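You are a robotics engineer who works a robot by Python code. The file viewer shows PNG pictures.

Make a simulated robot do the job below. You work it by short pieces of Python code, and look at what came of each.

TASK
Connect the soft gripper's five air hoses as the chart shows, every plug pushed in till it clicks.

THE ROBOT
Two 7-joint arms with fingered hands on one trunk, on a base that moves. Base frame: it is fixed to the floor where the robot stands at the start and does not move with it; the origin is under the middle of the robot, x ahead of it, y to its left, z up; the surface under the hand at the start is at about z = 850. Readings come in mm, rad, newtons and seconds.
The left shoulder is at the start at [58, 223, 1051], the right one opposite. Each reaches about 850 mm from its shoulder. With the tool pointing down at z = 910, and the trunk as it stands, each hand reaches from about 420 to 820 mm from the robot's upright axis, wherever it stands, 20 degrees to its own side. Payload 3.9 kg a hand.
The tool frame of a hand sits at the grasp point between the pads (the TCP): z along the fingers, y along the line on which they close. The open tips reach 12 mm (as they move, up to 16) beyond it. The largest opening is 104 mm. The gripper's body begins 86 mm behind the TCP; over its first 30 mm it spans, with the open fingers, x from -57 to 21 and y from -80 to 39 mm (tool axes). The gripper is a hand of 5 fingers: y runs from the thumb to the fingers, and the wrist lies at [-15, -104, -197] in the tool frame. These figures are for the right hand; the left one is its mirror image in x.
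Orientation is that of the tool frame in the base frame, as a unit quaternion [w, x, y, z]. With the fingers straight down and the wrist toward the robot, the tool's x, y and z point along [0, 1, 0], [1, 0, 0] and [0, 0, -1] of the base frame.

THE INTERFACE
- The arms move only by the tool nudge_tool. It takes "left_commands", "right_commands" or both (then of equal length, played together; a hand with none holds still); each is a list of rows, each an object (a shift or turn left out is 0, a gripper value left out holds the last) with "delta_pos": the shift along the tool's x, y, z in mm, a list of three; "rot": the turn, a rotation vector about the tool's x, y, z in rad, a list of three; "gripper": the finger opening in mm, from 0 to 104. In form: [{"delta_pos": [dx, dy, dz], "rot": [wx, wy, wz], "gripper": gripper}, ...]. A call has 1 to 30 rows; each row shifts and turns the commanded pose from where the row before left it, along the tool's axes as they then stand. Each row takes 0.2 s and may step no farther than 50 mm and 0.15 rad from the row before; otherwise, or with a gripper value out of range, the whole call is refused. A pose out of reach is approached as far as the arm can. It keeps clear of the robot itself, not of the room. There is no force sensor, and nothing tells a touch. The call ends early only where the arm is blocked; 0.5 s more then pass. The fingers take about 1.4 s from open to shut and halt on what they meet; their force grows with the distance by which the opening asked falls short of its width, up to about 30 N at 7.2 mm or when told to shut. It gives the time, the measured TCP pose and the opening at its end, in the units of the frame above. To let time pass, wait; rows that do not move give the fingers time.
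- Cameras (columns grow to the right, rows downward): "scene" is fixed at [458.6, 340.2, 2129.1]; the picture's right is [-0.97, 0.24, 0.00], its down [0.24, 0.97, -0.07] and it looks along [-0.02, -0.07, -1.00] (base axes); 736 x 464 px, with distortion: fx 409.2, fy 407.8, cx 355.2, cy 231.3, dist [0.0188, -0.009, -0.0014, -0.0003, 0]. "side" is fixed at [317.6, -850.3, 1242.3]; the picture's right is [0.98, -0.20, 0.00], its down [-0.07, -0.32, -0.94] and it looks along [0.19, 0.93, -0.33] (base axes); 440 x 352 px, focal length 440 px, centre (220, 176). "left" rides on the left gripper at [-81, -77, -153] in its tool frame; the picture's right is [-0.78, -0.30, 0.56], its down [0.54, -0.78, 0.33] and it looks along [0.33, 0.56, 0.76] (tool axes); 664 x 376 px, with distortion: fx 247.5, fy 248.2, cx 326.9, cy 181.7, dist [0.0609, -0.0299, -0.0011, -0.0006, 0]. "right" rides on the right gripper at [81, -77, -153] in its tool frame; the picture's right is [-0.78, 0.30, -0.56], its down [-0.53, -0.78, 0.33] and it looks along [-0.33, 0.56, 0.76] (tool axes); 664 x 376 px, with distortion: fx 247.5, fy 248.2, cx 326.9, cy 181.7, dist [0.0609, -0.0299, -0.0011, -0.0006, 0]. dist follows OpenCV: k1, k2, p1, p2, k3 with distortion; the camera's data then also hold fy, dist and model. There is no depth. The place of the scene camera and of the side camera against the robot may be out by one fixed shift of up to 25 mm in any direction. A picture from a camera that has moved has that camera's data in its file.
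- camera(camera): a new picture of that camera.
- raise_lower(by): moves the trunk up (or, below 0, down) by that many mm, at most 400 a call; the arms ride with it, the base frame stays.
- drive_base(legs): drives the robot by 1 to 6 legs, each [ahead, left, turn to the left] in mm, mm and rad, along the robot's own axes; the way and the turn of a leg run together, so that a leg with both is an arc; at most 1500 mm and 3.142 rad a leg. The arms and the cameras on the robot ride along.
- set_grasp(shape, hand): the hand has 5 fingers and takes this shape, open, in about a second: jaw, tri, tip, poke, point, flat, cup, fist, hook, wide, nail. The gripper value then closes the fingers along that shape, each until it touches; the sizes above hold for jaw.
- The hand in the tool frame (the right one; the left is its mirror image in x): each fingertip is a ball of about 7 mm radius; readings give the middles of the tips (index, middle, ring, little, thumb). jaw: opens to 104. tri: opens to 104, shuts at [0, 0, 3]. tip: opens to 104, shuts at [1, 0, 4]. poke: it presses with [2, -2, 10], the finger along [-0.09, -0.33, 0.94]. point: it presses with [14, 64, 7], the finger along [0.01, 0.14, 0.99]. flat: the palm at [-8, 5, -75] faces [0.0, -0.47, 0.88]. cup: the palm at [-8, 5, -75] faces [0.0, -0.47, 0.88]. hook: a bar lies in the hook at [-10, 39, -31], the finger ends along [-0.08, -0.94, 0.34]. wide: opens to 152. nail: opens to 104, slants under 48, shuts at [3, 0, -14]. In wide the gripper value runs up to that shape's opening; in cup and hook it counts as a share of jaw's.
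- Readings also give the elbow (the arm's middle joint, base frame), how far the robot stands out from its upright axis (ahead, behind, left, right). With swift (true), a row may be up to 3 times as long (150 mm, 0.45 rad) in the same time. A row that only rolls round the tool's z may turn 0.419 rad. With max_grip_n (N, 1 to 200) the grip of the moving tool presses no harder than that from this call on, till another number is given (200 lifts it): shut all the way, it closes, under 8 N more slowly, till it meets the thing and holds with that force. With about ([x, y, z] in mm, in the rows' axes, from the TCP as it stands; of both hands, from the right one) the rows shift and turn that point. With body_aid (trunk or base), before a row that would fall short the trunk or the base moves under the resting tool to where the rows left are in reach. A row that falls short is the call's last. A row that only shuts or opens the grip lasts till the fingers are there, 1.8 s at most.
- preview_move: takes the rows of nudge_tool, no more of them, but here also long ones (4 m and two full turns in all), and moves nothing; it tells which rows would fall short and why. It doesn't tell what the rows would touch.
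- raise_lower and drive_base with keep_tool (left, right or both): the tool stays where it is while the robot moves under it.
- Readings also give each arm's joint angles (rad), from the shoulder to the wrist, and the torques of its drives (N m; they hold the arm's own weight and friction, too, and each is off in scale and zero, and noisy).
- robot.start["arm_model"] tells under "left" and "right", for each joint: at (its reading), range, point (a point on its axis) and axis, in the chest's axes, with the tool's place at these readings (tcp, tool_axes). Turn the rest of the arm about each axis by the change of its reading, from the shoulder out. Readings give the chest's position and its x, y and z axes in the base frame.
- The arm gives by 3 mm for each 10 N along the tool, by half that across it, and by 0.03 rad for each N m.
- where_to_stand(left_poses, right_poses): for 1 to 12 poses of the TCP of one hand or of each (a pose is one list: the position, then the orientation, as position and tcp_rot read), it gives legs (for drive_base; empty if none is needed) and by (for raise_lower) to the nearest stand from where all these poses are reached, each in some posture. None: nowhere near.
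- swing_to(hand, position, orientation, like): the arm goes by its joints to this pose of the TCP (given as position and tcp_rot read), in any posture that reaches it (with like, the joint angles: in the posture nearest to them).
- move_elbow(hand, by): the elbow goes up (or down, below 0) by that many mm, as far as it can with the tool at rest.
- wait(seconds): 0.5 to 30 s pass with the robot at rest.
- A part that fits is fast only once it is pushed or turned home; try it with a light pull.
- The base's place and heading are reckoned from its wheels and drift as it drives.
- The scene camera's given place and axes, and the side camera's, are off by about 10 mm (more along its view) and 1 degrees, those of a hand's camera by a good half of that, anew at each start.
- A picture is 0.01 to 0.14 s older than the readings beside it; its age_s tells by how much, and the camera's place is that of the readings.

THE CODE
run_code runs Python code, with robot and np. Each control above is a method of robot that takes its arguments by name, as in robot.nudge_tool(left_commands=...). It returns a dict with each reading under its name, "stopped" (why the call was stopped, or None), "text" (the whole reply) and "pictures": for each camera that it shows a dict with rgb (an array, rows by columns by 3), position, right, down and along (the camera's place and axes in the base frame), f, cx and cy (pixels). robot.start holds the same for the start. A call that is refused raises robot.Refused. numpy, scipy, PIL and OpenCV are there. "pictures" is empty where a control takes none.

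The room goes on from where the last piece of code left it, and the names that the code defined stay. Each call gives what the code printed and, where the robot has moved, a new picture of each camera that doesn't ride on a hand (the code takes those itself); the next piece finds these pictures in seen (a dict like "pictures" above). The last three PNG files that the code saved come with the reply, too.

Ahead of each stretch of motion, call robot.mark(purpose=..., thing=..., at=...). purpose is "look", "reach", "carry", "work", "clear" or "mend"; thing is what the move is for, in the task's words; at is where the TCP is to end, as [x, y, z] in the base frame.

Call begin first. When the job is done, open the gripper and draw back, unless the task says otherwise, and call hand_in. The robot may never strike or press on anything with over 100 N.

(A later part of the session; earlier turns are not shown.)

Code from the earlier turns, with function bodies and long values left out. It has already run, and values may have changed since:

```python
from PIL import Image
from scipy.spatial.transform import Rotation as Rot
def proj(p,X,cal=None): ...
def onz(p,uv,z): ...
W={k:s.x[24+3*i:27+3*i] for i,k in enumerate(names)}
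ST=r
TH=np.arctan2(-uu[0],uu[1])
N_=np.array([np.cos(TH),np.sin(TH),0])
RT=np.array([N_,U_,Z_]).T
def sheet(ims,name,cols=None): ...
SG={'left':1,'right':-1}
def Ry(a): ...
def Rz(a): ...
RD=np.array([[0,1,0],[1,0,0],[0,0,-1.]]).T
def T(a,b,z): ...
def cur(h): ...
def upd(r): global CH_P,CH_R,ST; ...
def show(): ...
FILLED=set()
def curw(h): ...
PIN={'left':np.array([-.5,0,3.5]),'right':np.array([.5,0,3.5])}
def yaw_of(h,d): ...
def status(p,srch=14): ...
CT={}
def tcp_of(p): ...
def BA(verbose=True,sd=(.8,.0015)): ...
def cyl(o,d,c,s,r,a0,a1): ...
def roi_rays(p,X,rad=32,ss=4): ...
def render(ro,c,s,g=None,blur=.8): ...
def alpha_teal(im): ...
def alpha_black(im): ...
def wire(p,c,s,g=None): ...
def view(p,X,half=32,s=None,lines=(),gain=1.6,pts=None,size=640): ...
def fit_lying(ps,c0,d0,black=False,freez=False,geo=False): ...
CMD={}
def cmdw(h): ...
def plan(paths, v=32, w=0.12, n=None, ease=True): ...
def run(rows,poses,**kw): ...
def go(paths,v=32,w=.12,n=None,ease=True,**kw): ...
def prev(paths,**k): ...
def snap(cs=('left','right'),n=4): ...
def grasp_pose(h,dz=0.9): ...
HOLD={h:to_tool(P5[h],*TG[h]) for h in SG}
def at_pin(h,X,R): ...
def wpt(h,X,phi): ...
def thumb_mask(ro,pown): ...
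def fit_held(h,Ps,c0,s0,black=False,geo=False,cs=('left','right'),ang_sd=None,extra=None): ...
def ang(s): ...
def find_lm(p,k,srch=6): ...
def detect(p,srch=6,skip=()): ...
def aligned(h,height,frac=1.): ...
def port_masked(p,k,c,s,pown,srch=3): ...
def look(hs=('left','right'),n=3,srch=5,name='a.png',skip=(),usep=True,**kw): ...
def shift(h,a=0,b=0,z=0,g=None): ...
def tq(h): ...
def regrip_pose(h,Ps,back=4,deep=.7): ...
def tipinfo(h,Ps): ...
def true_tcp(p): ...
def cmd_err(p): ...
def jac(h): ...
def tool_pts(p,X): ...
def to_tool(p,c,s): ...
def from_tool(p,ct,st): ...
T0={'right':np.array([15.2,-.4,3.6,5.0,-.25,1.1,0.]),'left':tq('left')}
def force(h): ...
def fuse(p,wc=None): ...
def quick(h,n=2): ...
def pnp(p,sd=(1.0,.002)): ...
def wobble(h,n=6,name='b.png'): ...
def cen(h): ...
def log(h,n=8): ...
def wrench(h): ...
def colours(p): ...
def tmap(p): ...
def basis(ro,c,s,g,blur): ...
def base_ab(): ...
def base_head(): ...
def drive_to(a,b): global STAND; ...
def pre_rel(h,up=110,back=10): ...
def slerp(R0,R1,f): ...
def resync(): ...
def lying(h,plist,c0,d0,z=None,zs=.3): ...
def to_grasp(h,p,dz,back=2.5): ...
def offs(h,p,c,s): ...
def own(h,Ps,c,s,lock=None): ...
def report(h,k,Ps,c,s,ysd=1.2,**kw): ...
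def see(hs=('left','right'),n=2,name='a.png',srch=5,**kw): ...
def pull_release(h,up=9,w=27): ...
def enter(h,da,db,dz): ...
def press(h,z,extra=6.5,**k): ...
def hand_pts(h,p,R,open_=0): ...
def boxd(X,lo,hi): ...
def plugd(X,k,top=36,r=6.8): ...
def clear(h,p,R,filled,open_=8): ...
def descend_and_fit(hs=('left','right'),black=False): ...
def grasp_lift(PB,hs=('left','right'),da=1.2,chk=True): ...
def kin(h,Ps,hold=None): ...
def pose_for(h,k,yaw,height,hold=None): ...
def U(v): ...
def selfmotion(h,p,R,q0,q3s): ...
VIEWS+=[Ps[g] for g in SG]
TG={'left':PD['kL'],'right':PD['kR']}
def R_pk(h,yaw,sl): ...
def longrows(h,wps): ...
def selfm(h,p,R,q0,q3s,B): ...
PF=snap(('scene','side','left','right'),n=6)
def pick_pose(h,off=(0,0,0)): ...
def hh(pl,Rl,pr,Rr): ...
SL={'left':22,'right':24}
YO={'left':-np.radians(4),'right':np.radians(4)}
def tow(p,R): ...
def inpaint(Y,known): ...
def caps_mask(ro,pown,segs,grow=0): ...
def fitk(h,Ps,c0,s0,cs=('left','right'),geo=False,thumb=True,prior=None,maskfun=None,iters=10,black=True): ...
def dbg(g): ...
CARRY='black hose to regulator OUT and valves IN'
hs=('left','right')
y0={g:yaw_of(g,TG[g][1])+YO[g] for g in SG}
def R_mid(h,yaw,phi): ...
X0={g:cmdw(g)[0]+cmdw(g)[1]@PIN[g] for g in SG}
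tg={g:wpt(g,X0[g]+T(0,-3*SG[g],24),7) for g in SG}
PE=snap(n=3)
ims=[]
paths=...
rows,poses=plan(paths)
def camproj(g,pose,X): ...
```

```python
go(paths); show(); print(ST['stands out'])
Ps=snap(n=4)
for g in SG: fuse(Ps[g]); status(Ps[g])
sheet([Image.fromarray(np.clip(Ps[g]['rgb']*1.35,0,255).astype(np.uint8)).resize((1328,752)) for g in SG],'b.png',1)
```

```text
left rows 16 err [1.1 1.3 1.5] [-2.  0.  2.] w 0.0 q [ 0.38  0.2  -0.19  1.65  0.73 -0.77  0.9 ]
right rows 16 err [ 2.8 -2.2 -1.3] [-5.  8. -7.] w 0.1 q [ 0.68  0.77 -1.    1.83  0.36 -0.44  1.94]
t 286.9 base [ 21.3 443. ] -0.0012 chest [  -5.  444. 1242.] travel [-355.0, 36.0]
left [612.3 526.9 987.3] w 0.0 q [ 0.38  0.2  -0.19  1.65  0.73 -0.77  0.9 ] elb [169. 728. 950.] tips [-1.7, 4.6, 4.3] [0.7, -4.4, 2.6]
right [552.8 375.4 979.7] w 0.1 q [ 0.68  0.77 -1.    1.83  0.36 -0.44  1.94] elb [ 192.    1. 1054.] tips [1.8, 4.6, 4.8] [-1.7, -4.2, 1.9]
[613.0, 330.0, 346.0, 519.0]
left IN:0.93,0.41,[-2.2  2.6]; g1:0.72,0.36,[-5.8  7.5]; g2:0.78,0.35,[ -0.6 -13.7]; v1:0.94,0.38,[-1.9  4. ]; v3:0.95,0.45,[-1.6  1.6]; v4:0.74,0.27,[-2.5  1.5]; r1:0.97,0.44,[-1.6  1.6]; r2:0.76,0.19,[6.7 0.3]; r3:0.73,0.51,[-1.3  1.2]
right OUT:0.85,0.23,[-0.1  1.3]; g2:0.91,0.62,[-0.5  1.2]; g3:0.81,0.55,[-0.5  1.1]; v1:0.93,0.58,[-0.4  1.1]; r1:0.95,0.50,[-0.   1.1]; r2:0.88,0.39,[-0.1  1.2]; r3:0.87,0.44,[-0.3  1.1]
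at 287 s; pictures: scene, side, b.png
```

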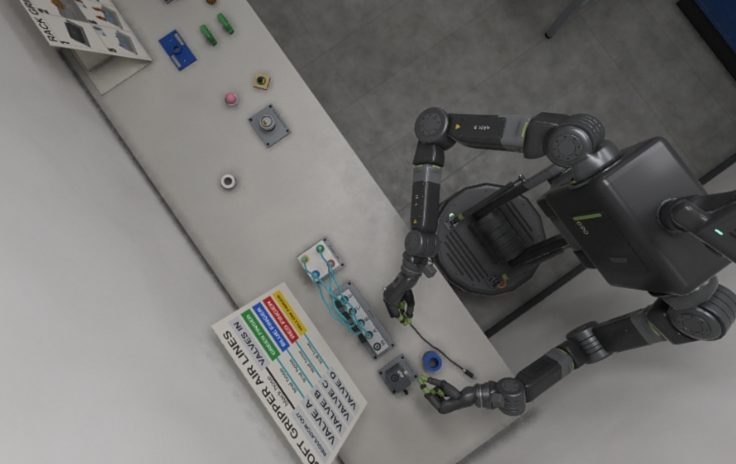

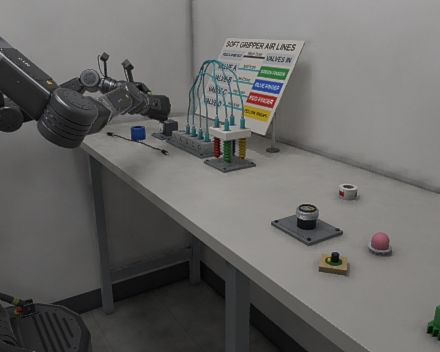

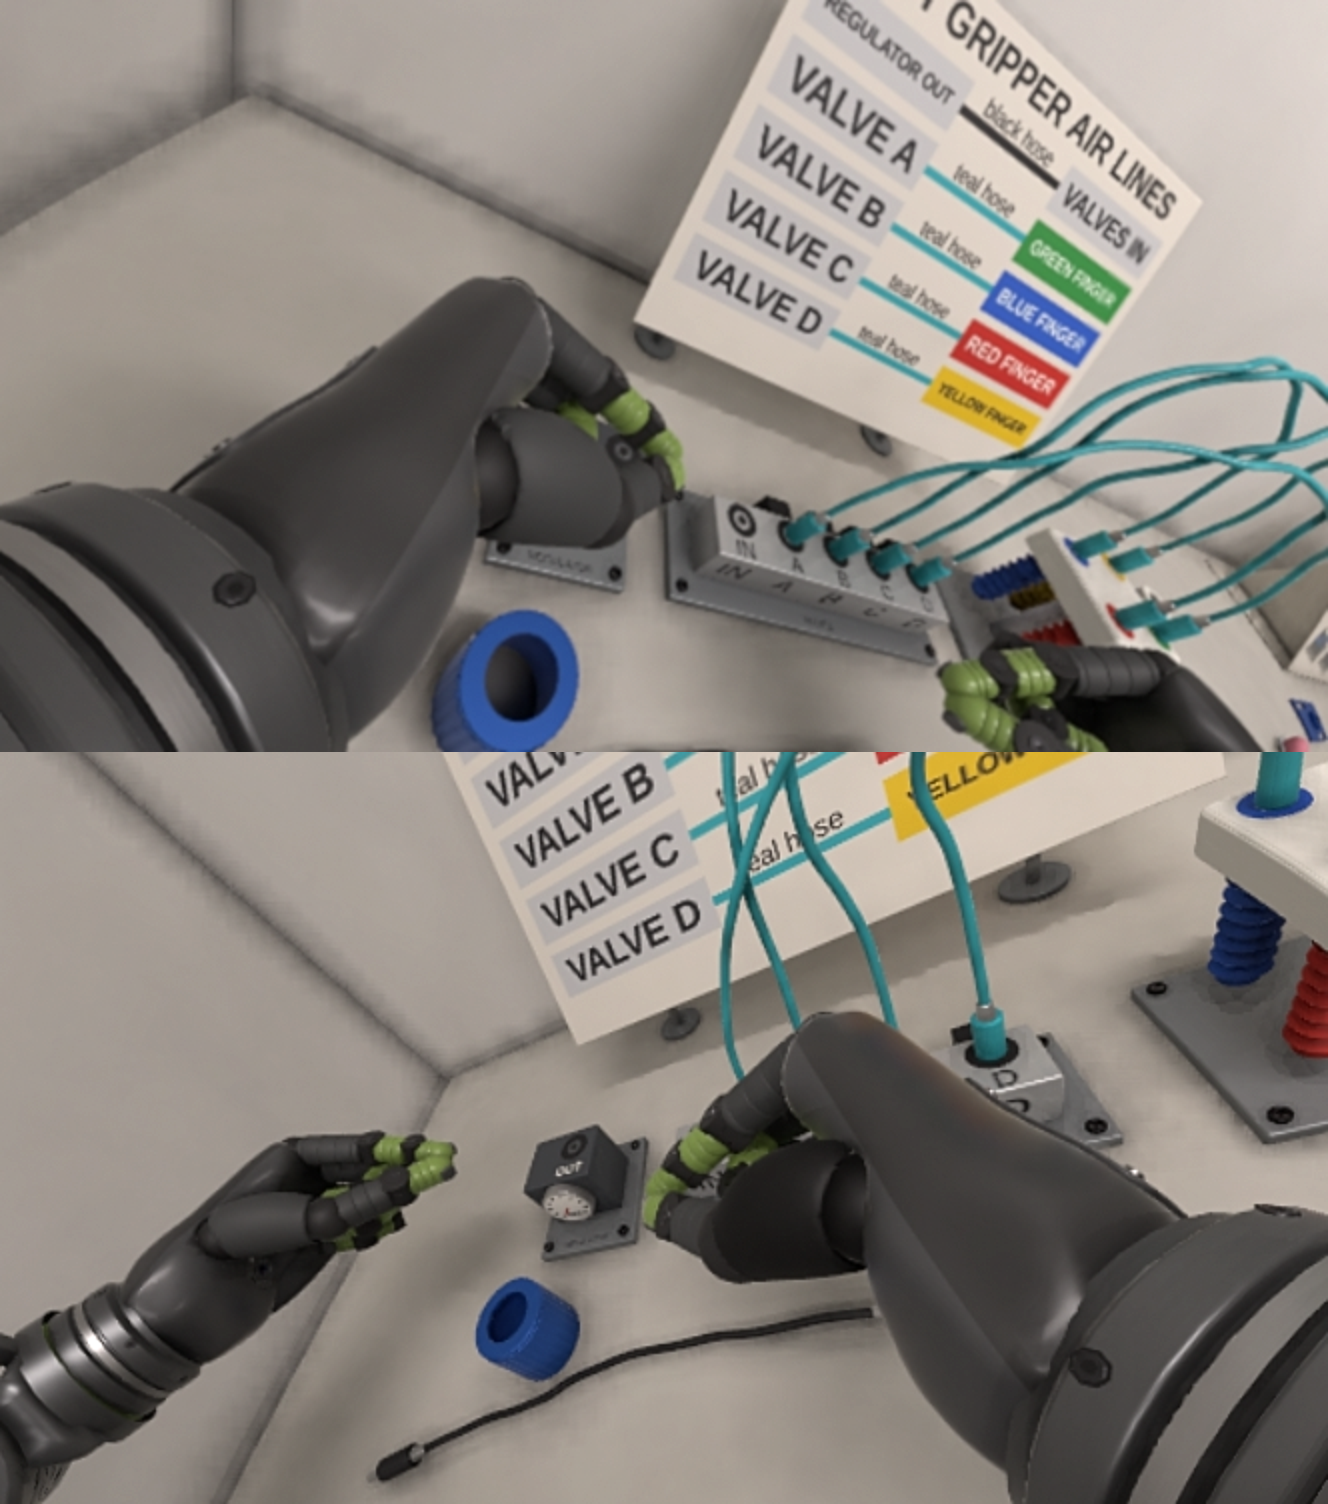

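```python
for g in SG: detect(Ps[g],5); print(g,list(Ps[g]['obs']))
VIEWS+=[Ps[g] for g in SG]; BA(); print(base_ab())
PG=snap(('scene','side'),n=8)
for c in PG: PG[c]['stand']=0
P=Ps['right']
hose=[(198,355),(210,349),(240,334),(275,320),(300,306),(330,298),(370,291),(400,284),(433,280)]
print([(onz(P,uv,853)@RT)[:2].round(0).tolist() for uv in hose])
c=onz(P,(198.5,355),856.7); d=c-onz(P,(211,348),856.7); d/=np.linalg.norm(d)
for i in range(3): c,d=lying('right',P,c,d,z=856.8)
KL=(c,d); print(d@RT)
print('side right plug',(onz(PG['side'],(164.5,152),856.7)@RT).round(0),'left',(onz(PG['side'],(110,133.5),856.7)@RT).round(0))
print('ring',(onz(Ps['left'],(261,337.5),893)@RT).round(0))
sheet([view(P,c,36,lines=wire(P,c,d)),view(PG['side'],onz(PG['side'],(150,146),856),28,gain=1.5),view(PG['scene'],T(520,460,856),55,gain=1.4),view(PF['scene'],T(520,460,856),55,gain=1.4)],'a.png',2)
```

```text
left ['IN', 'v1', 'v3', 'r1']
right ['g2', 'v1', 'r1', 'r2', 'r3']
left [-0.67 -2.48 -5.88] [ 4.9 -9.8  4.4] +- [0.42 0.62 0.69]
right [-3.07  1.49 -5.59] [ -4.8 -12.1  -2.3] +- [0.48 0.66 0.78]
base {6: [0.0, 0.0, 0.0], 7: [3.0112, 1.7399, 0.01], 8: [3.8834, 1.0404, 0.0097]}
{'IN': [668.8, 408.7, 889.9], 'D': [669.1, 241.0, 889.9], 'G': [637.2, 79.0, 959.9], 'Bl': [689.1, 131.1, 959.9], 'OUT': [677.7, 507.7, 905.6], 'v1': [631.2, 210.9, 858.7]} sz 0.49
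rms [0.2, 0.3, 0.4, 0.3, 0.2, 0.2, 0.4, 0.1]
[ 22.426 441.784]
[[492.0, 646.0], [499.0, 627.0], [514.0, 580.0], [527.0, 527.0], [541.0, 492.0], [546.0, 450.0], [550.0, 400.0], [554.0, 367.0], [555.0, 333.0]]
right lying [491.9 639.1 856.4] dir -20.1 pitch 0.4 rms 0.057
right lying [491.9 639.1 856.5] dir -20.1 pitch 0.4 rms 0.058
right lying [491.9 639.1 856.4] dir -20.1 pitch 0.4 rms 0.058
[-0.344  0.939  0.   ]
side right plug [552. 303. 857.] left [492. 641. 857.]
ring [561. 541. 893.]
at 287 s; pictures: a.png
```

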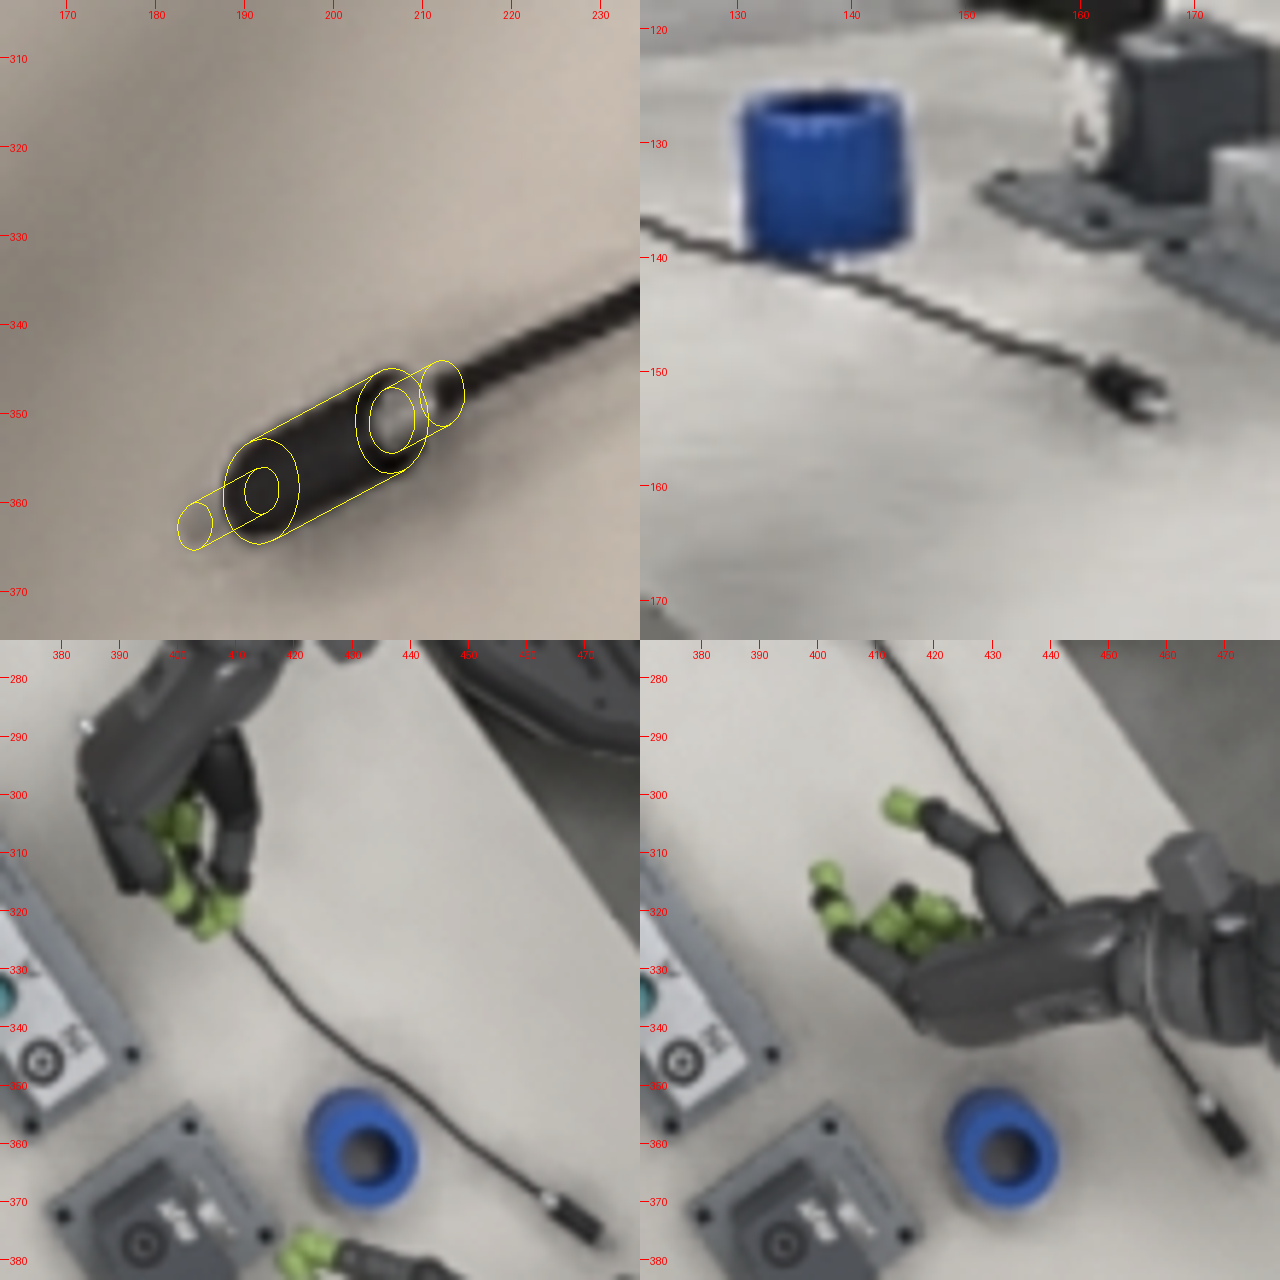

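```python
TG={'left':KL,'right':(T(556,302,856.8),T(0.03,-1,0)/np.linalg.norm([.03,1]))}
res=[]
for sL in (20,24,28,32,36):
  for sR in (20,24,28,32,36):
    best=None
    for yl in (-7,0,7):
      for yr in (-7,0,7):
        SL={'left':sL,'right':sR}; YO={'left':np.radians(yl),'right':np.radians(yr)}
        c=hh(*pick_pose('left',-3*TG['left'][1]),*pick_pose('right',-3*TG['right'][1]))
        if best is None or c[0]>best[0][0]: best=(c,yl,yr)
    print(sL,sR,best[0][0],best[1:],end=' | ')
  print()
```

```text
20 20 20 (-7, 7) | 20 24 14 (-7, -7) | 20 28 14 (-7, -7) | 20 32 18 (-7, -7) | 20 36 19 (7, 7) | 
24 20 16 (7, 7) | 24 24 9 (7, 7) | 24 28 7 (-7, -7) | 24 32 10 (-7, -7) | 24 36 16 (-7, -7) | 
28 20 16 (7, 7) | 28 24 9 (7, 7) | 28 28 5 (7, 7) | 28 32 5 (-7, -7) | 28 36 10 (-7, -7) | 
32 20 19 (7, 7) | 32 24 12 (7, 7) | 32 28 7 (7, 7) | 32 32 5 (7, 7) | 32 36 7 (-7, -7) | 
36 20 18 (-7, -7) | 36 24 17 (7, 7) | 36 28 12 (7, 7) | 36 32 9 (7, 7) | 36 36 9 (7, 7) |
at 287 s; pictures: none, as the robot has not moved
```

```python
SL={'left':24,'right':36}; YO={'left':np.radians(-9),'right':np.radians(-9)}
print(hh(*pick_pose('left',-3*TG['left'][1]),*pick_pose('right',-3*TG['right'][1])))
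pre={g:pick_pose(g,np.array([0,0,55])+14*TG[g][1]) for g in SG}
paths={}
for g in SG:
    p0,R0=cmdw(g); paths[g]=[(p0*.4+pre[g][0]*.6+[0,0,18],slerp(R0,pre[g][1],.5),26),(*pre[g],32)]
prev(paths); rows,poses=plan(paths); print([hh(*poses['left'][i],*poses['right'][i])[0] for i in range(len(poses['left']))])
for g in SG: print(g,[clear(g,q[0],q[1],FILLED,8) for q in paths[g]+[pick_pose(g)]])
prev({g:paths[g]+[pick_pose(g)] for g in SG})
CH_P=np.array(ST['chest position']); CH_R=np.array(ST['chest axes']).T
selfm('left',*pre['left'],np.array([.3,.25,-.5,1.8,-.5,-1.6,.1]),[-.4,-.6,-.8,-1.0],base_ab())
```

```text
(19, 'cam', 'wrist')
{'left': 19, 'right': 19} every row is in reach
left 
[137, 151, 165, 179, 193, 205, 186, 167, 147, 127, 109, 91, 75, 62, 51, 43, 39, 38, 38]
left [{}, {}, {}]
right [{}, {}, {}]
{'left': 21, 'right': 21} every row is in reach
left 
   [ 0.37  0.08 -0.4   1.89 -0.44 -1.78  0.25] err 0.0 margin 0.23 elbow [169. 685. 944.]
   [ 0.48  0.28 -0.6   1.89 -0.23 -1.86  0.49] err 0.0 margin 0.15 elbow [194. 744. 968.]
   [ 0.61  0.43 -0.8   1.89 -0.03 -1.88  0.7 ] err 0.0 margin 0.12 elbow [ 219.  787. 1001.]
   [ 0.75  0.53 -1.    1.89  0.14 -1.87  0.89] err 0.0 margin 0.13 elbow [ 242.  815. 1038.]
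at 287 s; pictures: scene, side
```

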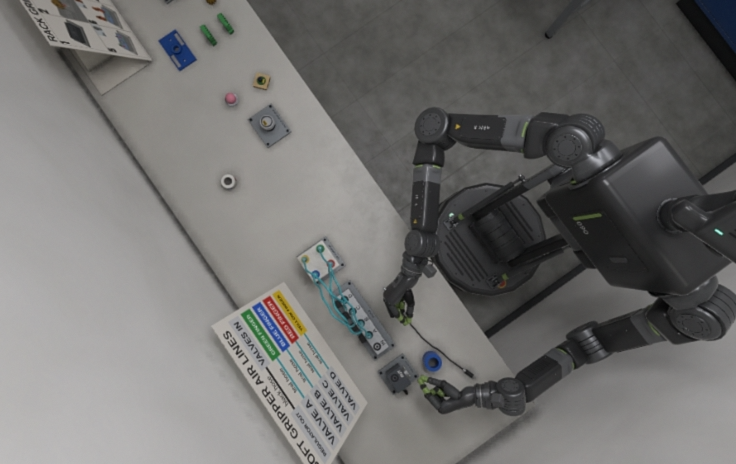

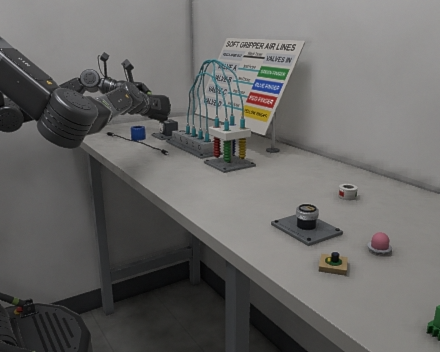

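```python
robot.mark(purpose='mend',thing='black hose that slipped: reach for its plugs again',at=list(TG['left'][0]))
run({g:rows[g][:11] for g in SG},{g:poses[g][:11] for g in SG},max_grip_n=10); print(ST['stands out'],(np.array(ST['left_elbow'])@RT).round(0))
if ST['stands out'][2]>345:
    upd(robot.move_elbow(hand='left',by=-18)); print('tucked',ST['stands out'],(np.array(ST['left_elbow'])@RT).round(0))
run({g:rows[g][11:] for g in SG},{g:poses[g][11:] for g in SG}); show(); print(ST['stands out'])
PA=snap(n=4); ims=[]
for g in SG:
    fuse(PA[g]); ims.append(view(PA[g],TG[g][0],48,lines=wire(PA[g],*TG[g])))
sheet(ims,'a.png',2)
```

```text
STOPPED: stopped in row 11 (left hand): the arm was blocked; the commanded pose is now the measured one
t: 290.4
left_position: [286.2, 747.1, 960.0]
left_tcp_rot: [0.162, 0.453, 0.874, -0.067]
left_gripper_width: 26.7
left_shape: tip
left_fingertips: [[0.4, 20.7, 3.7], [8.1, -4.4, -47.6], [25.0, -7.4, -55.3], [36.4, -7.3, -61.6], [0.5, -21.9, 3.0]]
left_joint angles: [0.468, 0.38, -0.372, 1.957, 0.325, -1.496, 0.878]
left_joint torques: [15.93, 2.11, 4.58, 5.02, -0.47, 0.6, 0.17]
left_elbow: [-103.3, 795.5, 972.8]
right_position: [403.3, 492.2, 957.4]
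right_tcp_rot: [-0.075, 0.641, 0.76, 0.078]
right_gripper_width: 29.3
right_shape: tip
right_fingertips: [[-0.9, 19.7, 4.7], [-8.7, -4.1, -46.6], [-24.7, -6.9, -55.1], [-36.4, -7.9, -62.7], [-0.5, -21.1, 2.0]]
right_joint angles: [1.196, 0.702, -1.377, 1.829, 0.661, -1.244, 1.459]
right_joint torques: [15.13, 1.62, 6.72, 1.74, -0.77, 0.32, 0.0]
right_elbow: [250.0, 119.9, 1143.7]
left joints allow a turn about the tool's z of: [3.84, -0.873]
right joints allow a turn about the tool's z of: [2.094, -0.873]
trunk travel left (down, up): [-354.0, 37.0]
robot x, y, heading: [-136.7, 421.8, 0.359]
stands out: [577.0, 331.0, 408.0, 490.0]
chest position: [-162.8, 412.1, 1241.0]
chest axes: [[0.9355, 0.3533, -0.0073], [-0.3533, 0.9355, 0.0009], [0.0071, 0.0018, 1.0]]
stopped in row 11 (left hand): the arm was blocked; the commanded pose is now the measured one
left rows 11 err [  7.5 -14.1   5.8] [-123.  -29.    6.] w 26.7 q [ 0.47  0.38 -0.37  1.96  0.32 -1.5   0.88]
right rows 11 err [-0.6  2.3  4.5] [129. -19.  -9.] w 29.3 q [ 1.2   0.7  -1.38  1.83  0.66 -1.24  1.46]
[577.0, 331.0, 408.0, 490.0] [187. 780. 973.]
tucked [577.0, 331.0, 358.0, 490.0] [181. 737. 955.]
left rows 8 err [  9.3 -19.8  -0. ] [-119.  -32.   11.] w 31.8 q [ 0.52  0.3  -0.62  1.89 -0.12 -1.84  0.61]
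right rows 8 err [-0.5  8.1  1.9] [128. -18. -14.] w 33.7 q [ 1.31  0.36 -1.65  1.53  0.58 -1.69  1.2 ]
t 293.2 base [ 20.3 444.3] -0.0052 chest [  -4.  442. 1239.] travel [-354.0, 37.0]
left [497.4 628.1 914.8] w 31.8 q [ 0.52  0.3  -0.62  1.89 -0.12 -1.84  0.61] elb [202. 750. 974.] tips [-1.0, 23.7, 3.5] [0.6, -23.3, 3.1]
right [553.5 293.7 916.8] w 33.7 q [ 1.31  0.36 -1.65  1.53  0.58 -1.69  1.2 ] elb [ 334.  122. 1154.] tips [0.0, 23.8, 4.3] [0.1, -23.6, 3.0]
[584.0, 331.0, 380.0, 386.0]
at 293 s; pictures: scene, side, a.png
```

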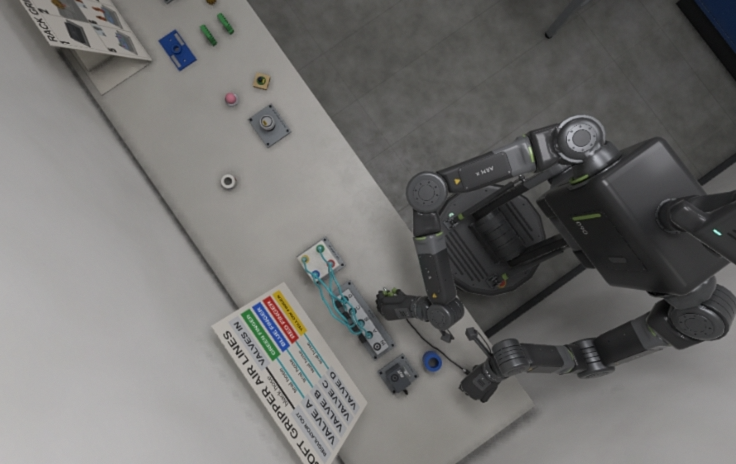

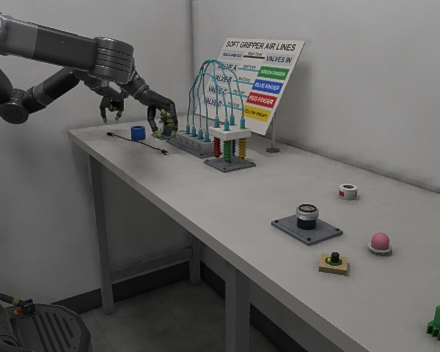

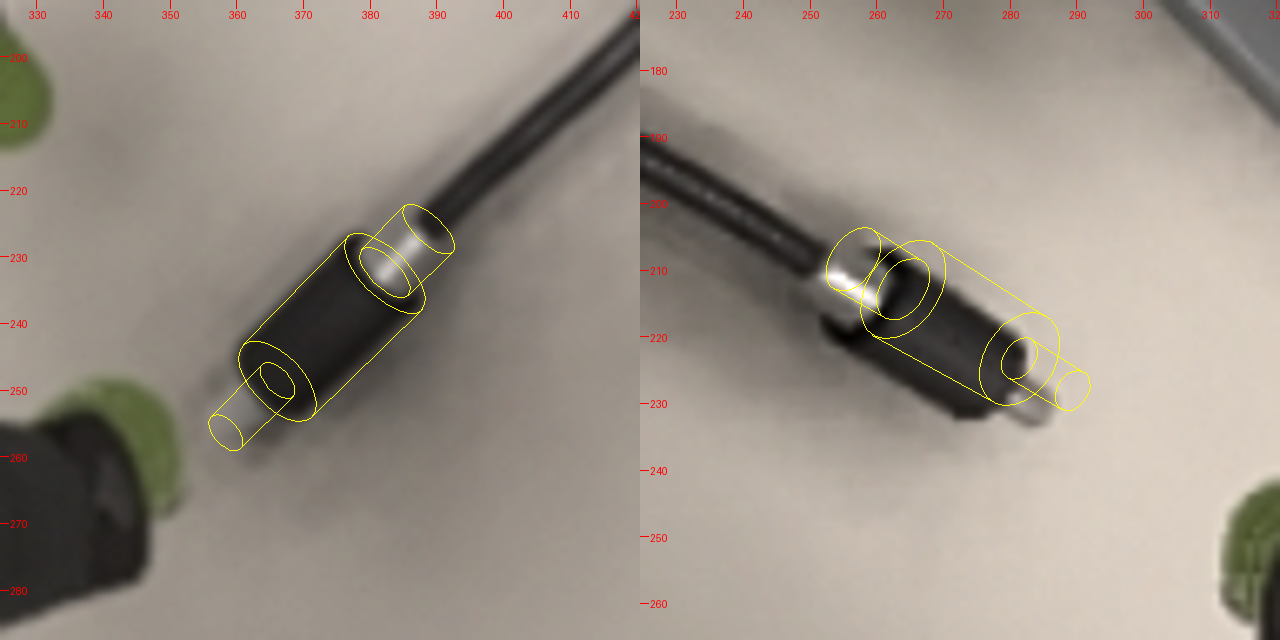

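```python
robot.mark(purpose='mend',thing='left elbow away from the side wall',at=list(cur('left')[0]))
upd(robot.move_elbow(hand='left',by=-24)); print('tucked',ST['stands out'],(np.array(ST['left_elbow'])@RT).round(0))
PA=snap(n=4)
for g in SG:
    c,R=tcp_of(PA[g]); cr,Rr=cur(g); CMD[g]=((c+cr)/2,Rot.from_matrix([R,Rr]).mean().as_matrix()); PA[g]['cmd']=CMD[g]; fuse(PA[g],0); status(PA[g])
ims=[]
for g in SG:
    for i in range(3): TG[g]=lying(g,PA[g],*TG[g],z=856.8)
    ims.append(view(PA[g],TG[g][0],40,lines=wire(PA[g],*TG[g])))
sheet(ims,'a.png',2); show()
for sl in [(24,36),(24,34),(22,36)]:
  for yo in (-7,-9,-11):
    SL=dict(zip(('left','right'),sl)); YO={'left':np.radians(yo),'right':np.radians(yo)}
    print(sl,yo,hh(*pick_pose('left',-3*TG['left'][1]),*pick_pose('right',-3*TG['right'][1])))
```

```text
tucked [584.0, 330.0, 329.0, 387.0] [184. 708. 948.]
left r3:0.90,0.46,[ 1.1 -0. ]
right g2:0.82,0.51,[-1.5  2.6]; v3:0.90,0.67,[-1.  -1.1]
left lying [492.7 639.1 857.1] dir -19.7 pitch 0.4 rms 0.054
left lying [493.  639.7 856.4] dir -19.8 pitch 0.6 rms 0.055
left lying [492.9 639.5 856.6] dir -19.7 pitch 0.6 rms 0.055
right lying [552.6 306.9 855.7] dir -1.1 pitch 0.3 rms 0.061
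right lying [552.7 306.7 855.5] dir -1.1 pitch 0.3 rms 0.062
right lying [552.7 306.8 855.5] dir -1.1 pitch 0.3 rms 0.062
t 294.0 base [ 20.3 444.3] -0.0052 chest [  -4.  441. 1240.] travel [-354.0, 37.0]
left [497.9 625.7 917.3] w 31.9 q [ 0.43  0.15 -0.46  1.89 -0.28 -1.8   0.42] elb [184. 708. 948.] tips [-1.0, 23.7, 3.5] [0.6, -23.3, 3.1]
right [553.7 293.2 916.9] w 33.7 q [ 1.31  0.36 -1.65  1.53  0.58 -1.68  1.2 ] elb [ 331.  122. 1154.] tips [0.0, 23.8, 4.3] [0.1, -23.6, 3.0]
(24, 36) -7 (11, 'cam', 'wrist')
(24, 36) -9 (14, 'cam', 'wrist')
(24, 36) -11 (18, 'cam', 'wrist')
(24, 34) -7 (17, 'cam', 'wrist')
(24, 34) -9 (20, 'cam', 'wrist')
(24, 34) -11 (23, 'cam', 'wrist')
(22, 36) -7 (11, 'cam', 'wrist')
(22, 36) -9 (14, 'cam', 'wrist')
(22, 36) -11 (17, 'cam', 'wrist')
at 294 s; pictures: scene, side, a.png
```

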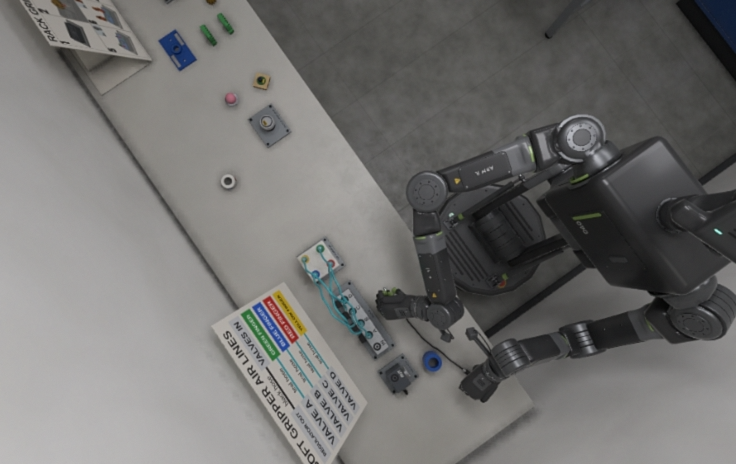

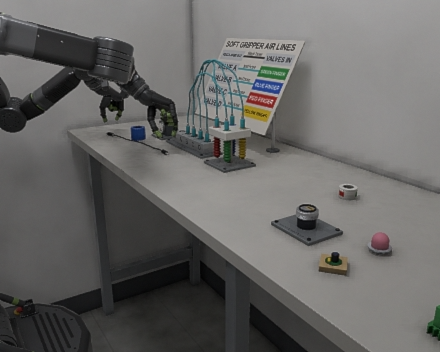

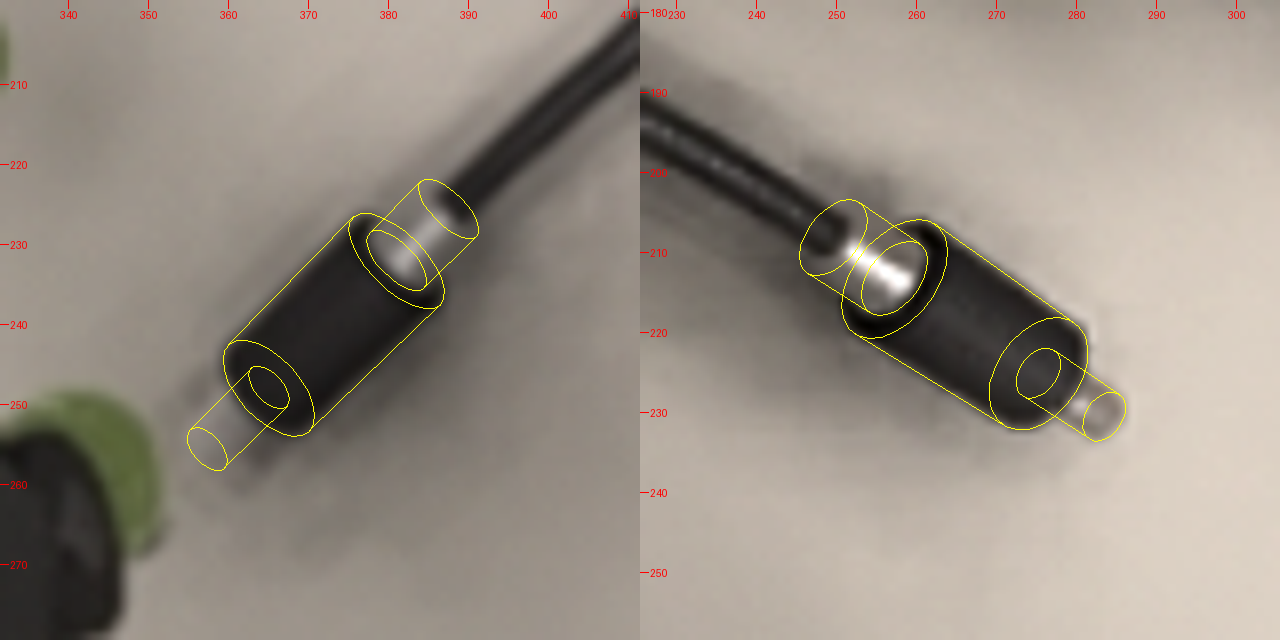

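```python
SL={'left':24,'right':34}; YO={'left':np.radians(-9),'right':np.radians(-9)}
robot.mark(purpose='mend',thing='black hose that slipped: pinch its plugs again',at=list(TG['left'][0]))
tg={g:pick_pose(g,np.array([0,0,14])-3*TG[g][1]) for g in hs}
rows,poses=plan({g:[(*tg[g],30)] for g in hs},v=20); print([hh(*poses['left'][i],*poses['right'][i])[0] for i in range(len(poses['left']))])
run(rows,poses)
PB=snap(n=4); ims=[]
for g in hs:
    fuse(PB[g]); print(((PB[g]['tcp'][0]-CMD[g][0])@RT).round(1))
    for i in range(2): TG[g]=lying(g,PB[g],*TG[g],z=856.8)
    ims.append(view(PB[g],TG[g][0],40,lines=wire(PB[g],*TG[g]),pts=proj(PB[g],tool_pts(PB[g],PB[g]['tips'][[0,4]])))); T0[g]=tq(g)
    print(g,((to_grasp(g,PB[g],-.3,3)[0]-cmdw(g)[0])@RT).round(1))
sheet(ims,'a.png',2); show(); print(ST['stands out'])
```

```text
[28, 27, 22, 20]
left rows 4 err [-1.5  2.7 -0.3] [ 1. -3. -2.] w 30.1 q [ 0.39  0.18 -0.55  1.8  -0.36 -1.72  0.44]
right rows 4 err [-2.   1.7  1.4] [-2.  5.  1.] w 30.4 q [ 1.24  0.24 -1.7   1.36  0.53 -1.71  1.22]
[-1.8  2.8 -1.5]
left lying [492.5 640.2 856.7] dir -19.7 pitch 0.0 rms 0.045
left lying [492.5 640.2 856.8] dir -19.6 pitch -0.0 rms 0.045
left [  1.4  -2.1 -12.6]
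[-0.7  0.7  0.6]
right lying [552.9 308.  857.2] dir -0.5 pitch -0.4 rms 0.073
right lying [552.6 309.  857.7] dir -0.4 pitch -0.7 rms 0.075
right [  0.6   1.5 -12.7]
t 295.1 base [ 20.3 444.3] -0.0052 chest [  -4.  444. 1240.] travel [-354.0, 37.0]
left [493.3 635.  873.7] w 30.1 q [ 0.39  0.18 -0.55  1.8  -0.36 -1.72  0.44] elb [171. 714. 946.] tips [0.2, 21.4, 3.9] [-0.2, -23.9, 3.4]
right [548.5 309.  874.1] w 30.4 q [ 1.24  0.24 -1.7   1.36  0.53 -1.71  1.22] elb [ 336.  160. 1132.] tips [-0.7, 22.0, 4.4] [-0.3, -22.8, 2.9]
[580.0, 330.0, 336.0, 348.0]
at 295 s; pictures: scene, side, a.png
```

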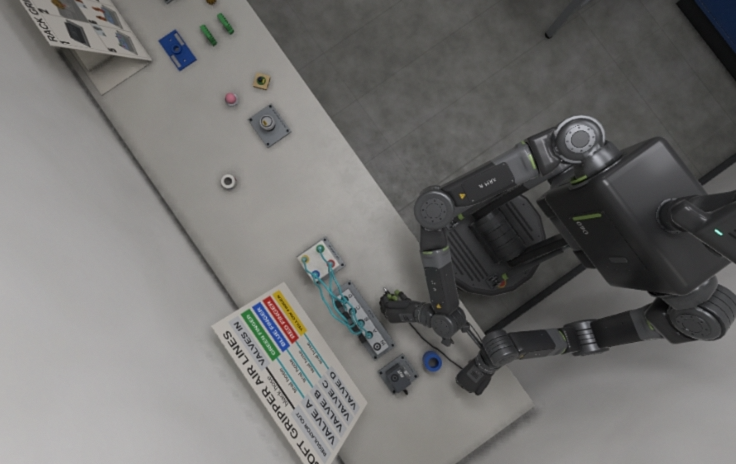

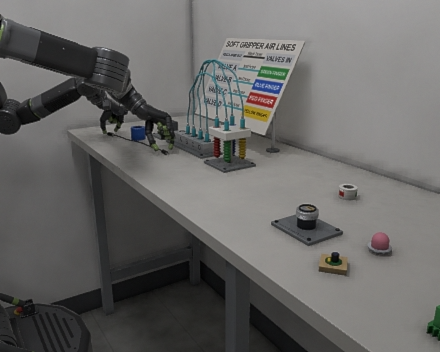

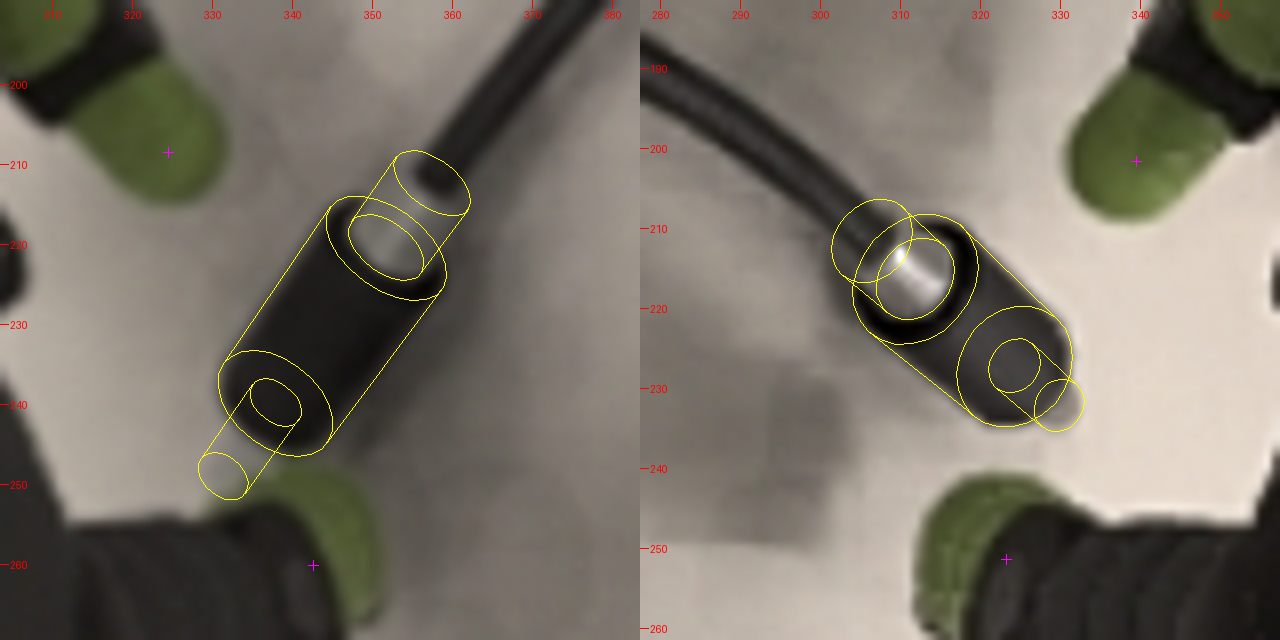

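```python
TG['right']=(T(552.8,307.6,856.8),TG['right'][1])
DZ={'left':-0.1,'right':-0.5}
go({g:[(to_grasp(g,PB[g],DZ[g],3)[0]+0.5*N_,cmdw(g)[1],21)] for g in hs},n=4); F={g:force(g) for g in hs}; print(F)
PC=snap(n=3); ims=[]
for g in hs:
    fuse(PC[g],0); c,s=lying(g,PC[g],*TG[g],z=856.8); X=tool_pts(PC[g],PC[g]['tips'][[0,4]]); print(g,'tips z',X[:,2].round(1)); offs(g,PC[g],c,s)
    ims.append(view(PC[g],TG[g][0],36,lines=wire(PC[g],*TG[g]),pts=proj(PC[g],X),gain=2.2))
sheet(ims,'a.png',2)
```

```text
left rows 4 err [-0.3  2.6 -0.5] [-1. -5. -2.] w 19.0 q [ 0.38  0.17 -0.55  1.76 -0.37 -1.69  0.46]
right rows 4 err [-1.3 -0.4  3.2] [-4. -1.  0.] w 20.2 q [ 1.23  0.22 -1.73  1.33  0.53 -1.67  1.23]
{'left': array([1.3, 0.6, 1.5]), 'right': array([0.3, 0.7, 4.7])}
left lying [494.2 639.1 856.6] dir -18.6 pitch 0.1 rms 0.06
left tips z [857.3 858.9]
left plug beyond tips [0.6 2.3] tips behind ctr [3.8 0. ] y [-12.3  11.4]
right lying [552.6 307.5 856.7] dir -0.0 pitch -0.3 rms 0.081
right tips z [858.3 859.8]
right plug beyond tips [1.5 3. ] tips behind ctr [-1.4  4.8] y [-16.7  17.5]
at 297 s; pictures: scene, side, a.png
```

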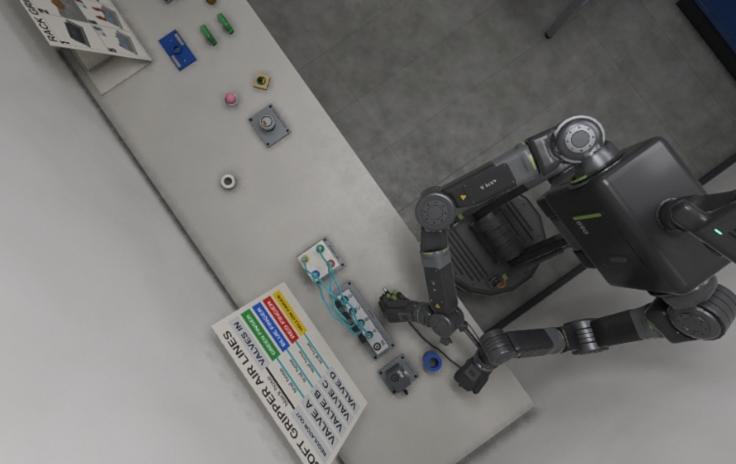

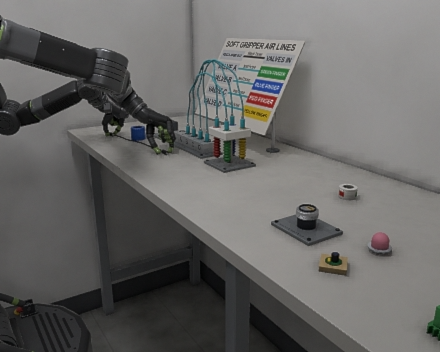

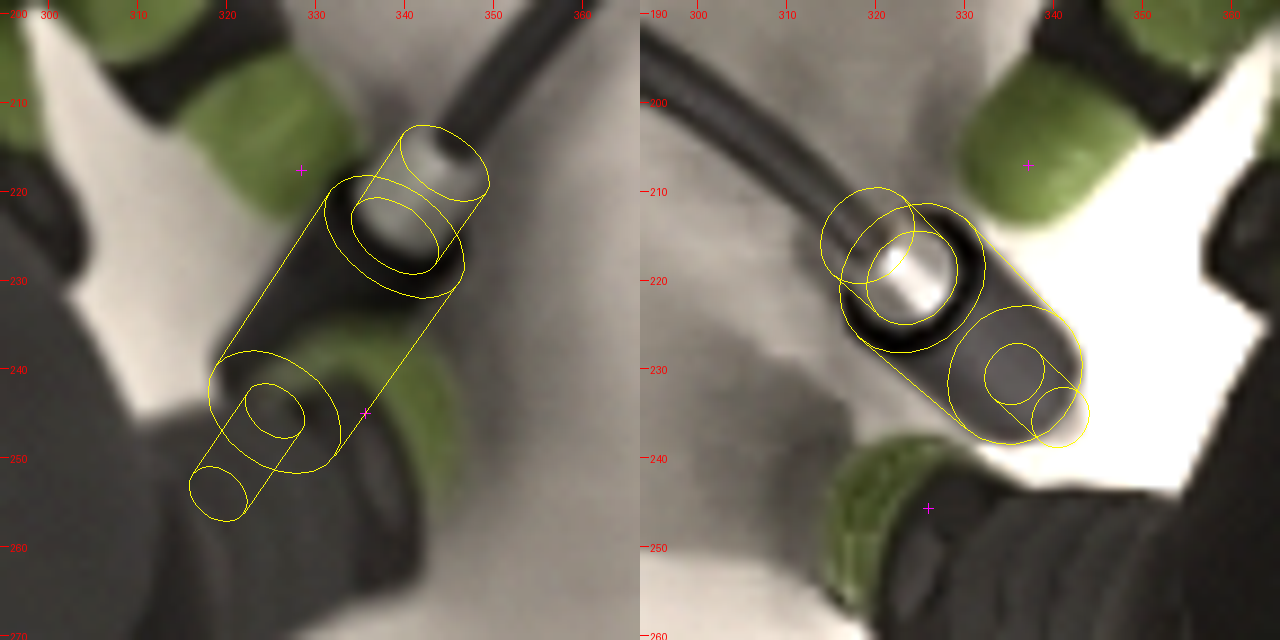

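```python
go({'left':[shift('left',0.2,-0.8,0.2,0)],'right':[shift('right',0,1.2,0.8,0)]},n=1,max_grip_n=10); print({g:force(g) for g in hs})
PE=snap(n=3); ims=[]
for g in hs:
    fuse(PE[g],0); ims.append(own(g,PE,*TG[g]))
sheet(ims,'a.png',2); show(); print({g:ST[g+'_fingertips'] for g in hs})
```

```text
left rows 1 err [-0.3  2.5  0.3] [-1. -7. -4.] w 15.6 q [ 0.38  0.17 -0.55  1.76 -0.37 -1.69  0.46]
right rows 1 err [ 0.1 -0.2  2.8] [-6. -3. -2.] w 9.1 q [ 1.24  0.22 -1.73  1.32  0.53 -1.68  1.23]
{'left': array([2.3, 1.9, 2. ]), 'right': array([ 2.2, -0.9,  6.1])}
left plug beyond tips [3.  4.7] tips behind ctr [6.3 3. ] y [-10.2  13.5]
   hold [3.  1.7 8.2] [ 0.919 -0.114  0.378] rms 0.058
right plug beyond tips [0.7 1.7] tips behind ctr [-2.9  3.7] y [-15.3  13.7]
   hold [0.  0.3 5.6] [-0.802  0.188  0.567] rms 0.082
t 297.9 base [ 20.4 444.3] -0.0052 chest [  -6.  443. 1239.] travel [-354.0, 37.0]
left [496.6 632.  862. ] w 15.6 q [ 0.38  0.17 -0.55  1.76 -0.37 -1.69  0.46] elb [171. 710. 942.] tips [-0.6, 11.9, 3.5] [0.6, -11.8, 2.1]
right [552.  308.4 862.4] w 9.1 q [ 1.24  0.22 -1.73  1.32  0.53 -1.68  1.23] elb [ 336.  164. 1128.] tips [-0.4, 15.6, 5.0] [0.0, -13.4, 3.5]
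{'left': [[-0.6, 11.9, 3.5], [9.1, -2.6, -53.5], [25.7, -6.8, -60.3], [35.8, -7.6, -66.4], [0.6, -11.8, 2.1]], 'right': [[-0.4, 15.6, 5.0], [-8.7, -4.1, -46.6], [-24.7, -6.9, -55.1], [-37.0, -8.0, -61.7], [0.0, -13.4, 3.5]]}
at 298 s; pictures: scene, side, a.png
```

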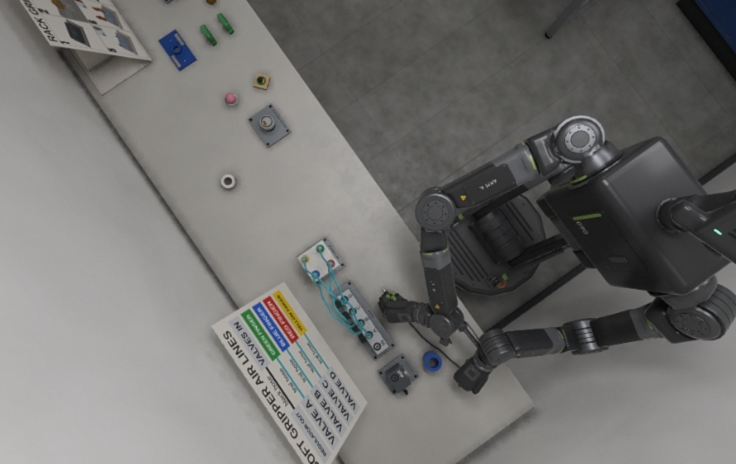

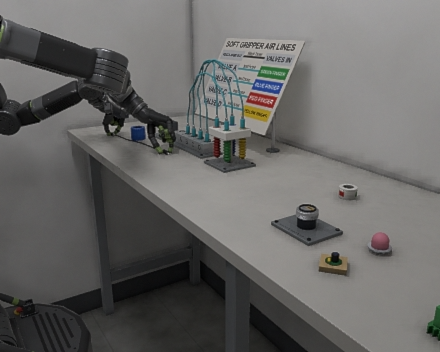

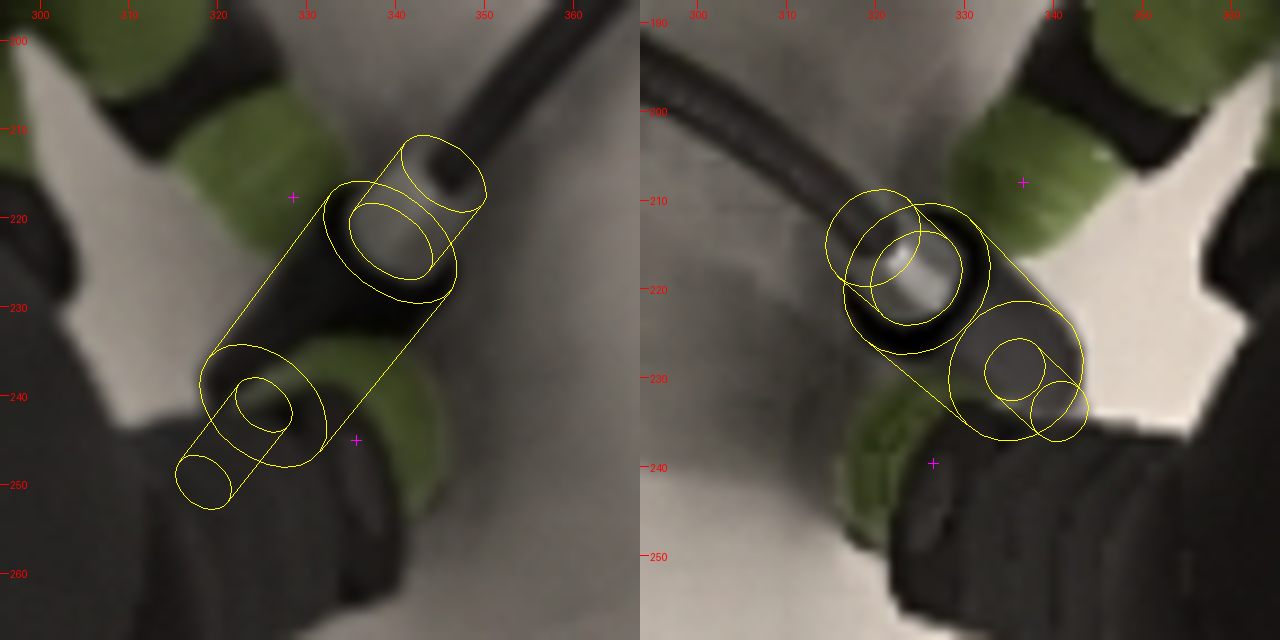

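```python
go({'right':[shift('right',0,0.8,1.5,0)]},n=1,max_grip_n=10.5); print({g:force(g) for g in hs})
PE=snap(n=4); ims=[]
for g in hs:
    fuse(PE[g],0)
    c,s,_,_,rms=fitk(g,PE,*TG[g],cs=(g,),prior=lambda c,s:np.array([(c[2]-856.8)*.6,s[2]*6])); print(g,(c@RT).round(1),(s@RT).round(3),round(rms,3)); offs(g,PE[g],c,s); HOLD[g]=to_tool(PE[g],c,s); print(HOLD[g])
    ims.append(view(PE[g],c,36,lines=wire(PE[g],c,s),pts=proj(PE[g],tool_pts(PE[g],PE[g]['tips'][[0,4]])),gain=2.2))
sheet(ims,'a.png',2); show()
```

```text
right rows 1 err [0.  0.1 1.8] [-2.  0. -0.] w 8.3 q [ 1.23  0.22 -1.73  1.33  0.53 -1.68  1.23]
{'left': array([1.3, 1.8, 3.1]), 'right': array([ 1.6, -0.5,  2.9])}
left [495.8 639.4 856.9] [-0.288  0.958  0.015] 0.056
left plug beyond tips [1.7 3.4] tips behind ctr [4.8 1.5] y [-10.8  12.1]
(array([1.851, 0.322, 6.312]), array([ 0.915, -0.106,  0.389]))
right [554.5 307.3 856.7] [-0.07  -0.998  0.001] 0.082
right plug beyond tips [2.  4.1] tips behind ctr [3.2 5.5] y [-10.5  12.5]
(array([-1.374,  1.113,  8.337]), array([-0.824,  0.106,  0.557]))
t 298.6 base [ 20.3 444.3] -0.0052 chest [  -6.  443. 1239.] travel [-354.0, 37.0]
left [496.7 631.9 862.2] w 14.0 q [ 0.38  0.17 -0.55  1.76 -0.37 -1.69  0.46] elb [171. 710. 942.] tips [-0.9, 11.1, 3.3] [0.6, -11.8, 2.1]
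right [551.8 309.5 862.9] w 8.3 q [ 1.23  0.22 -1.73  1.33  0.53 -1.68  1.23] elb [ 336.  164. 1128.] tips [1.1, 11.6, 4.2] [-0.2, -11.4, 2.6]
at 299 s; pictures: scene, side, a.png
```

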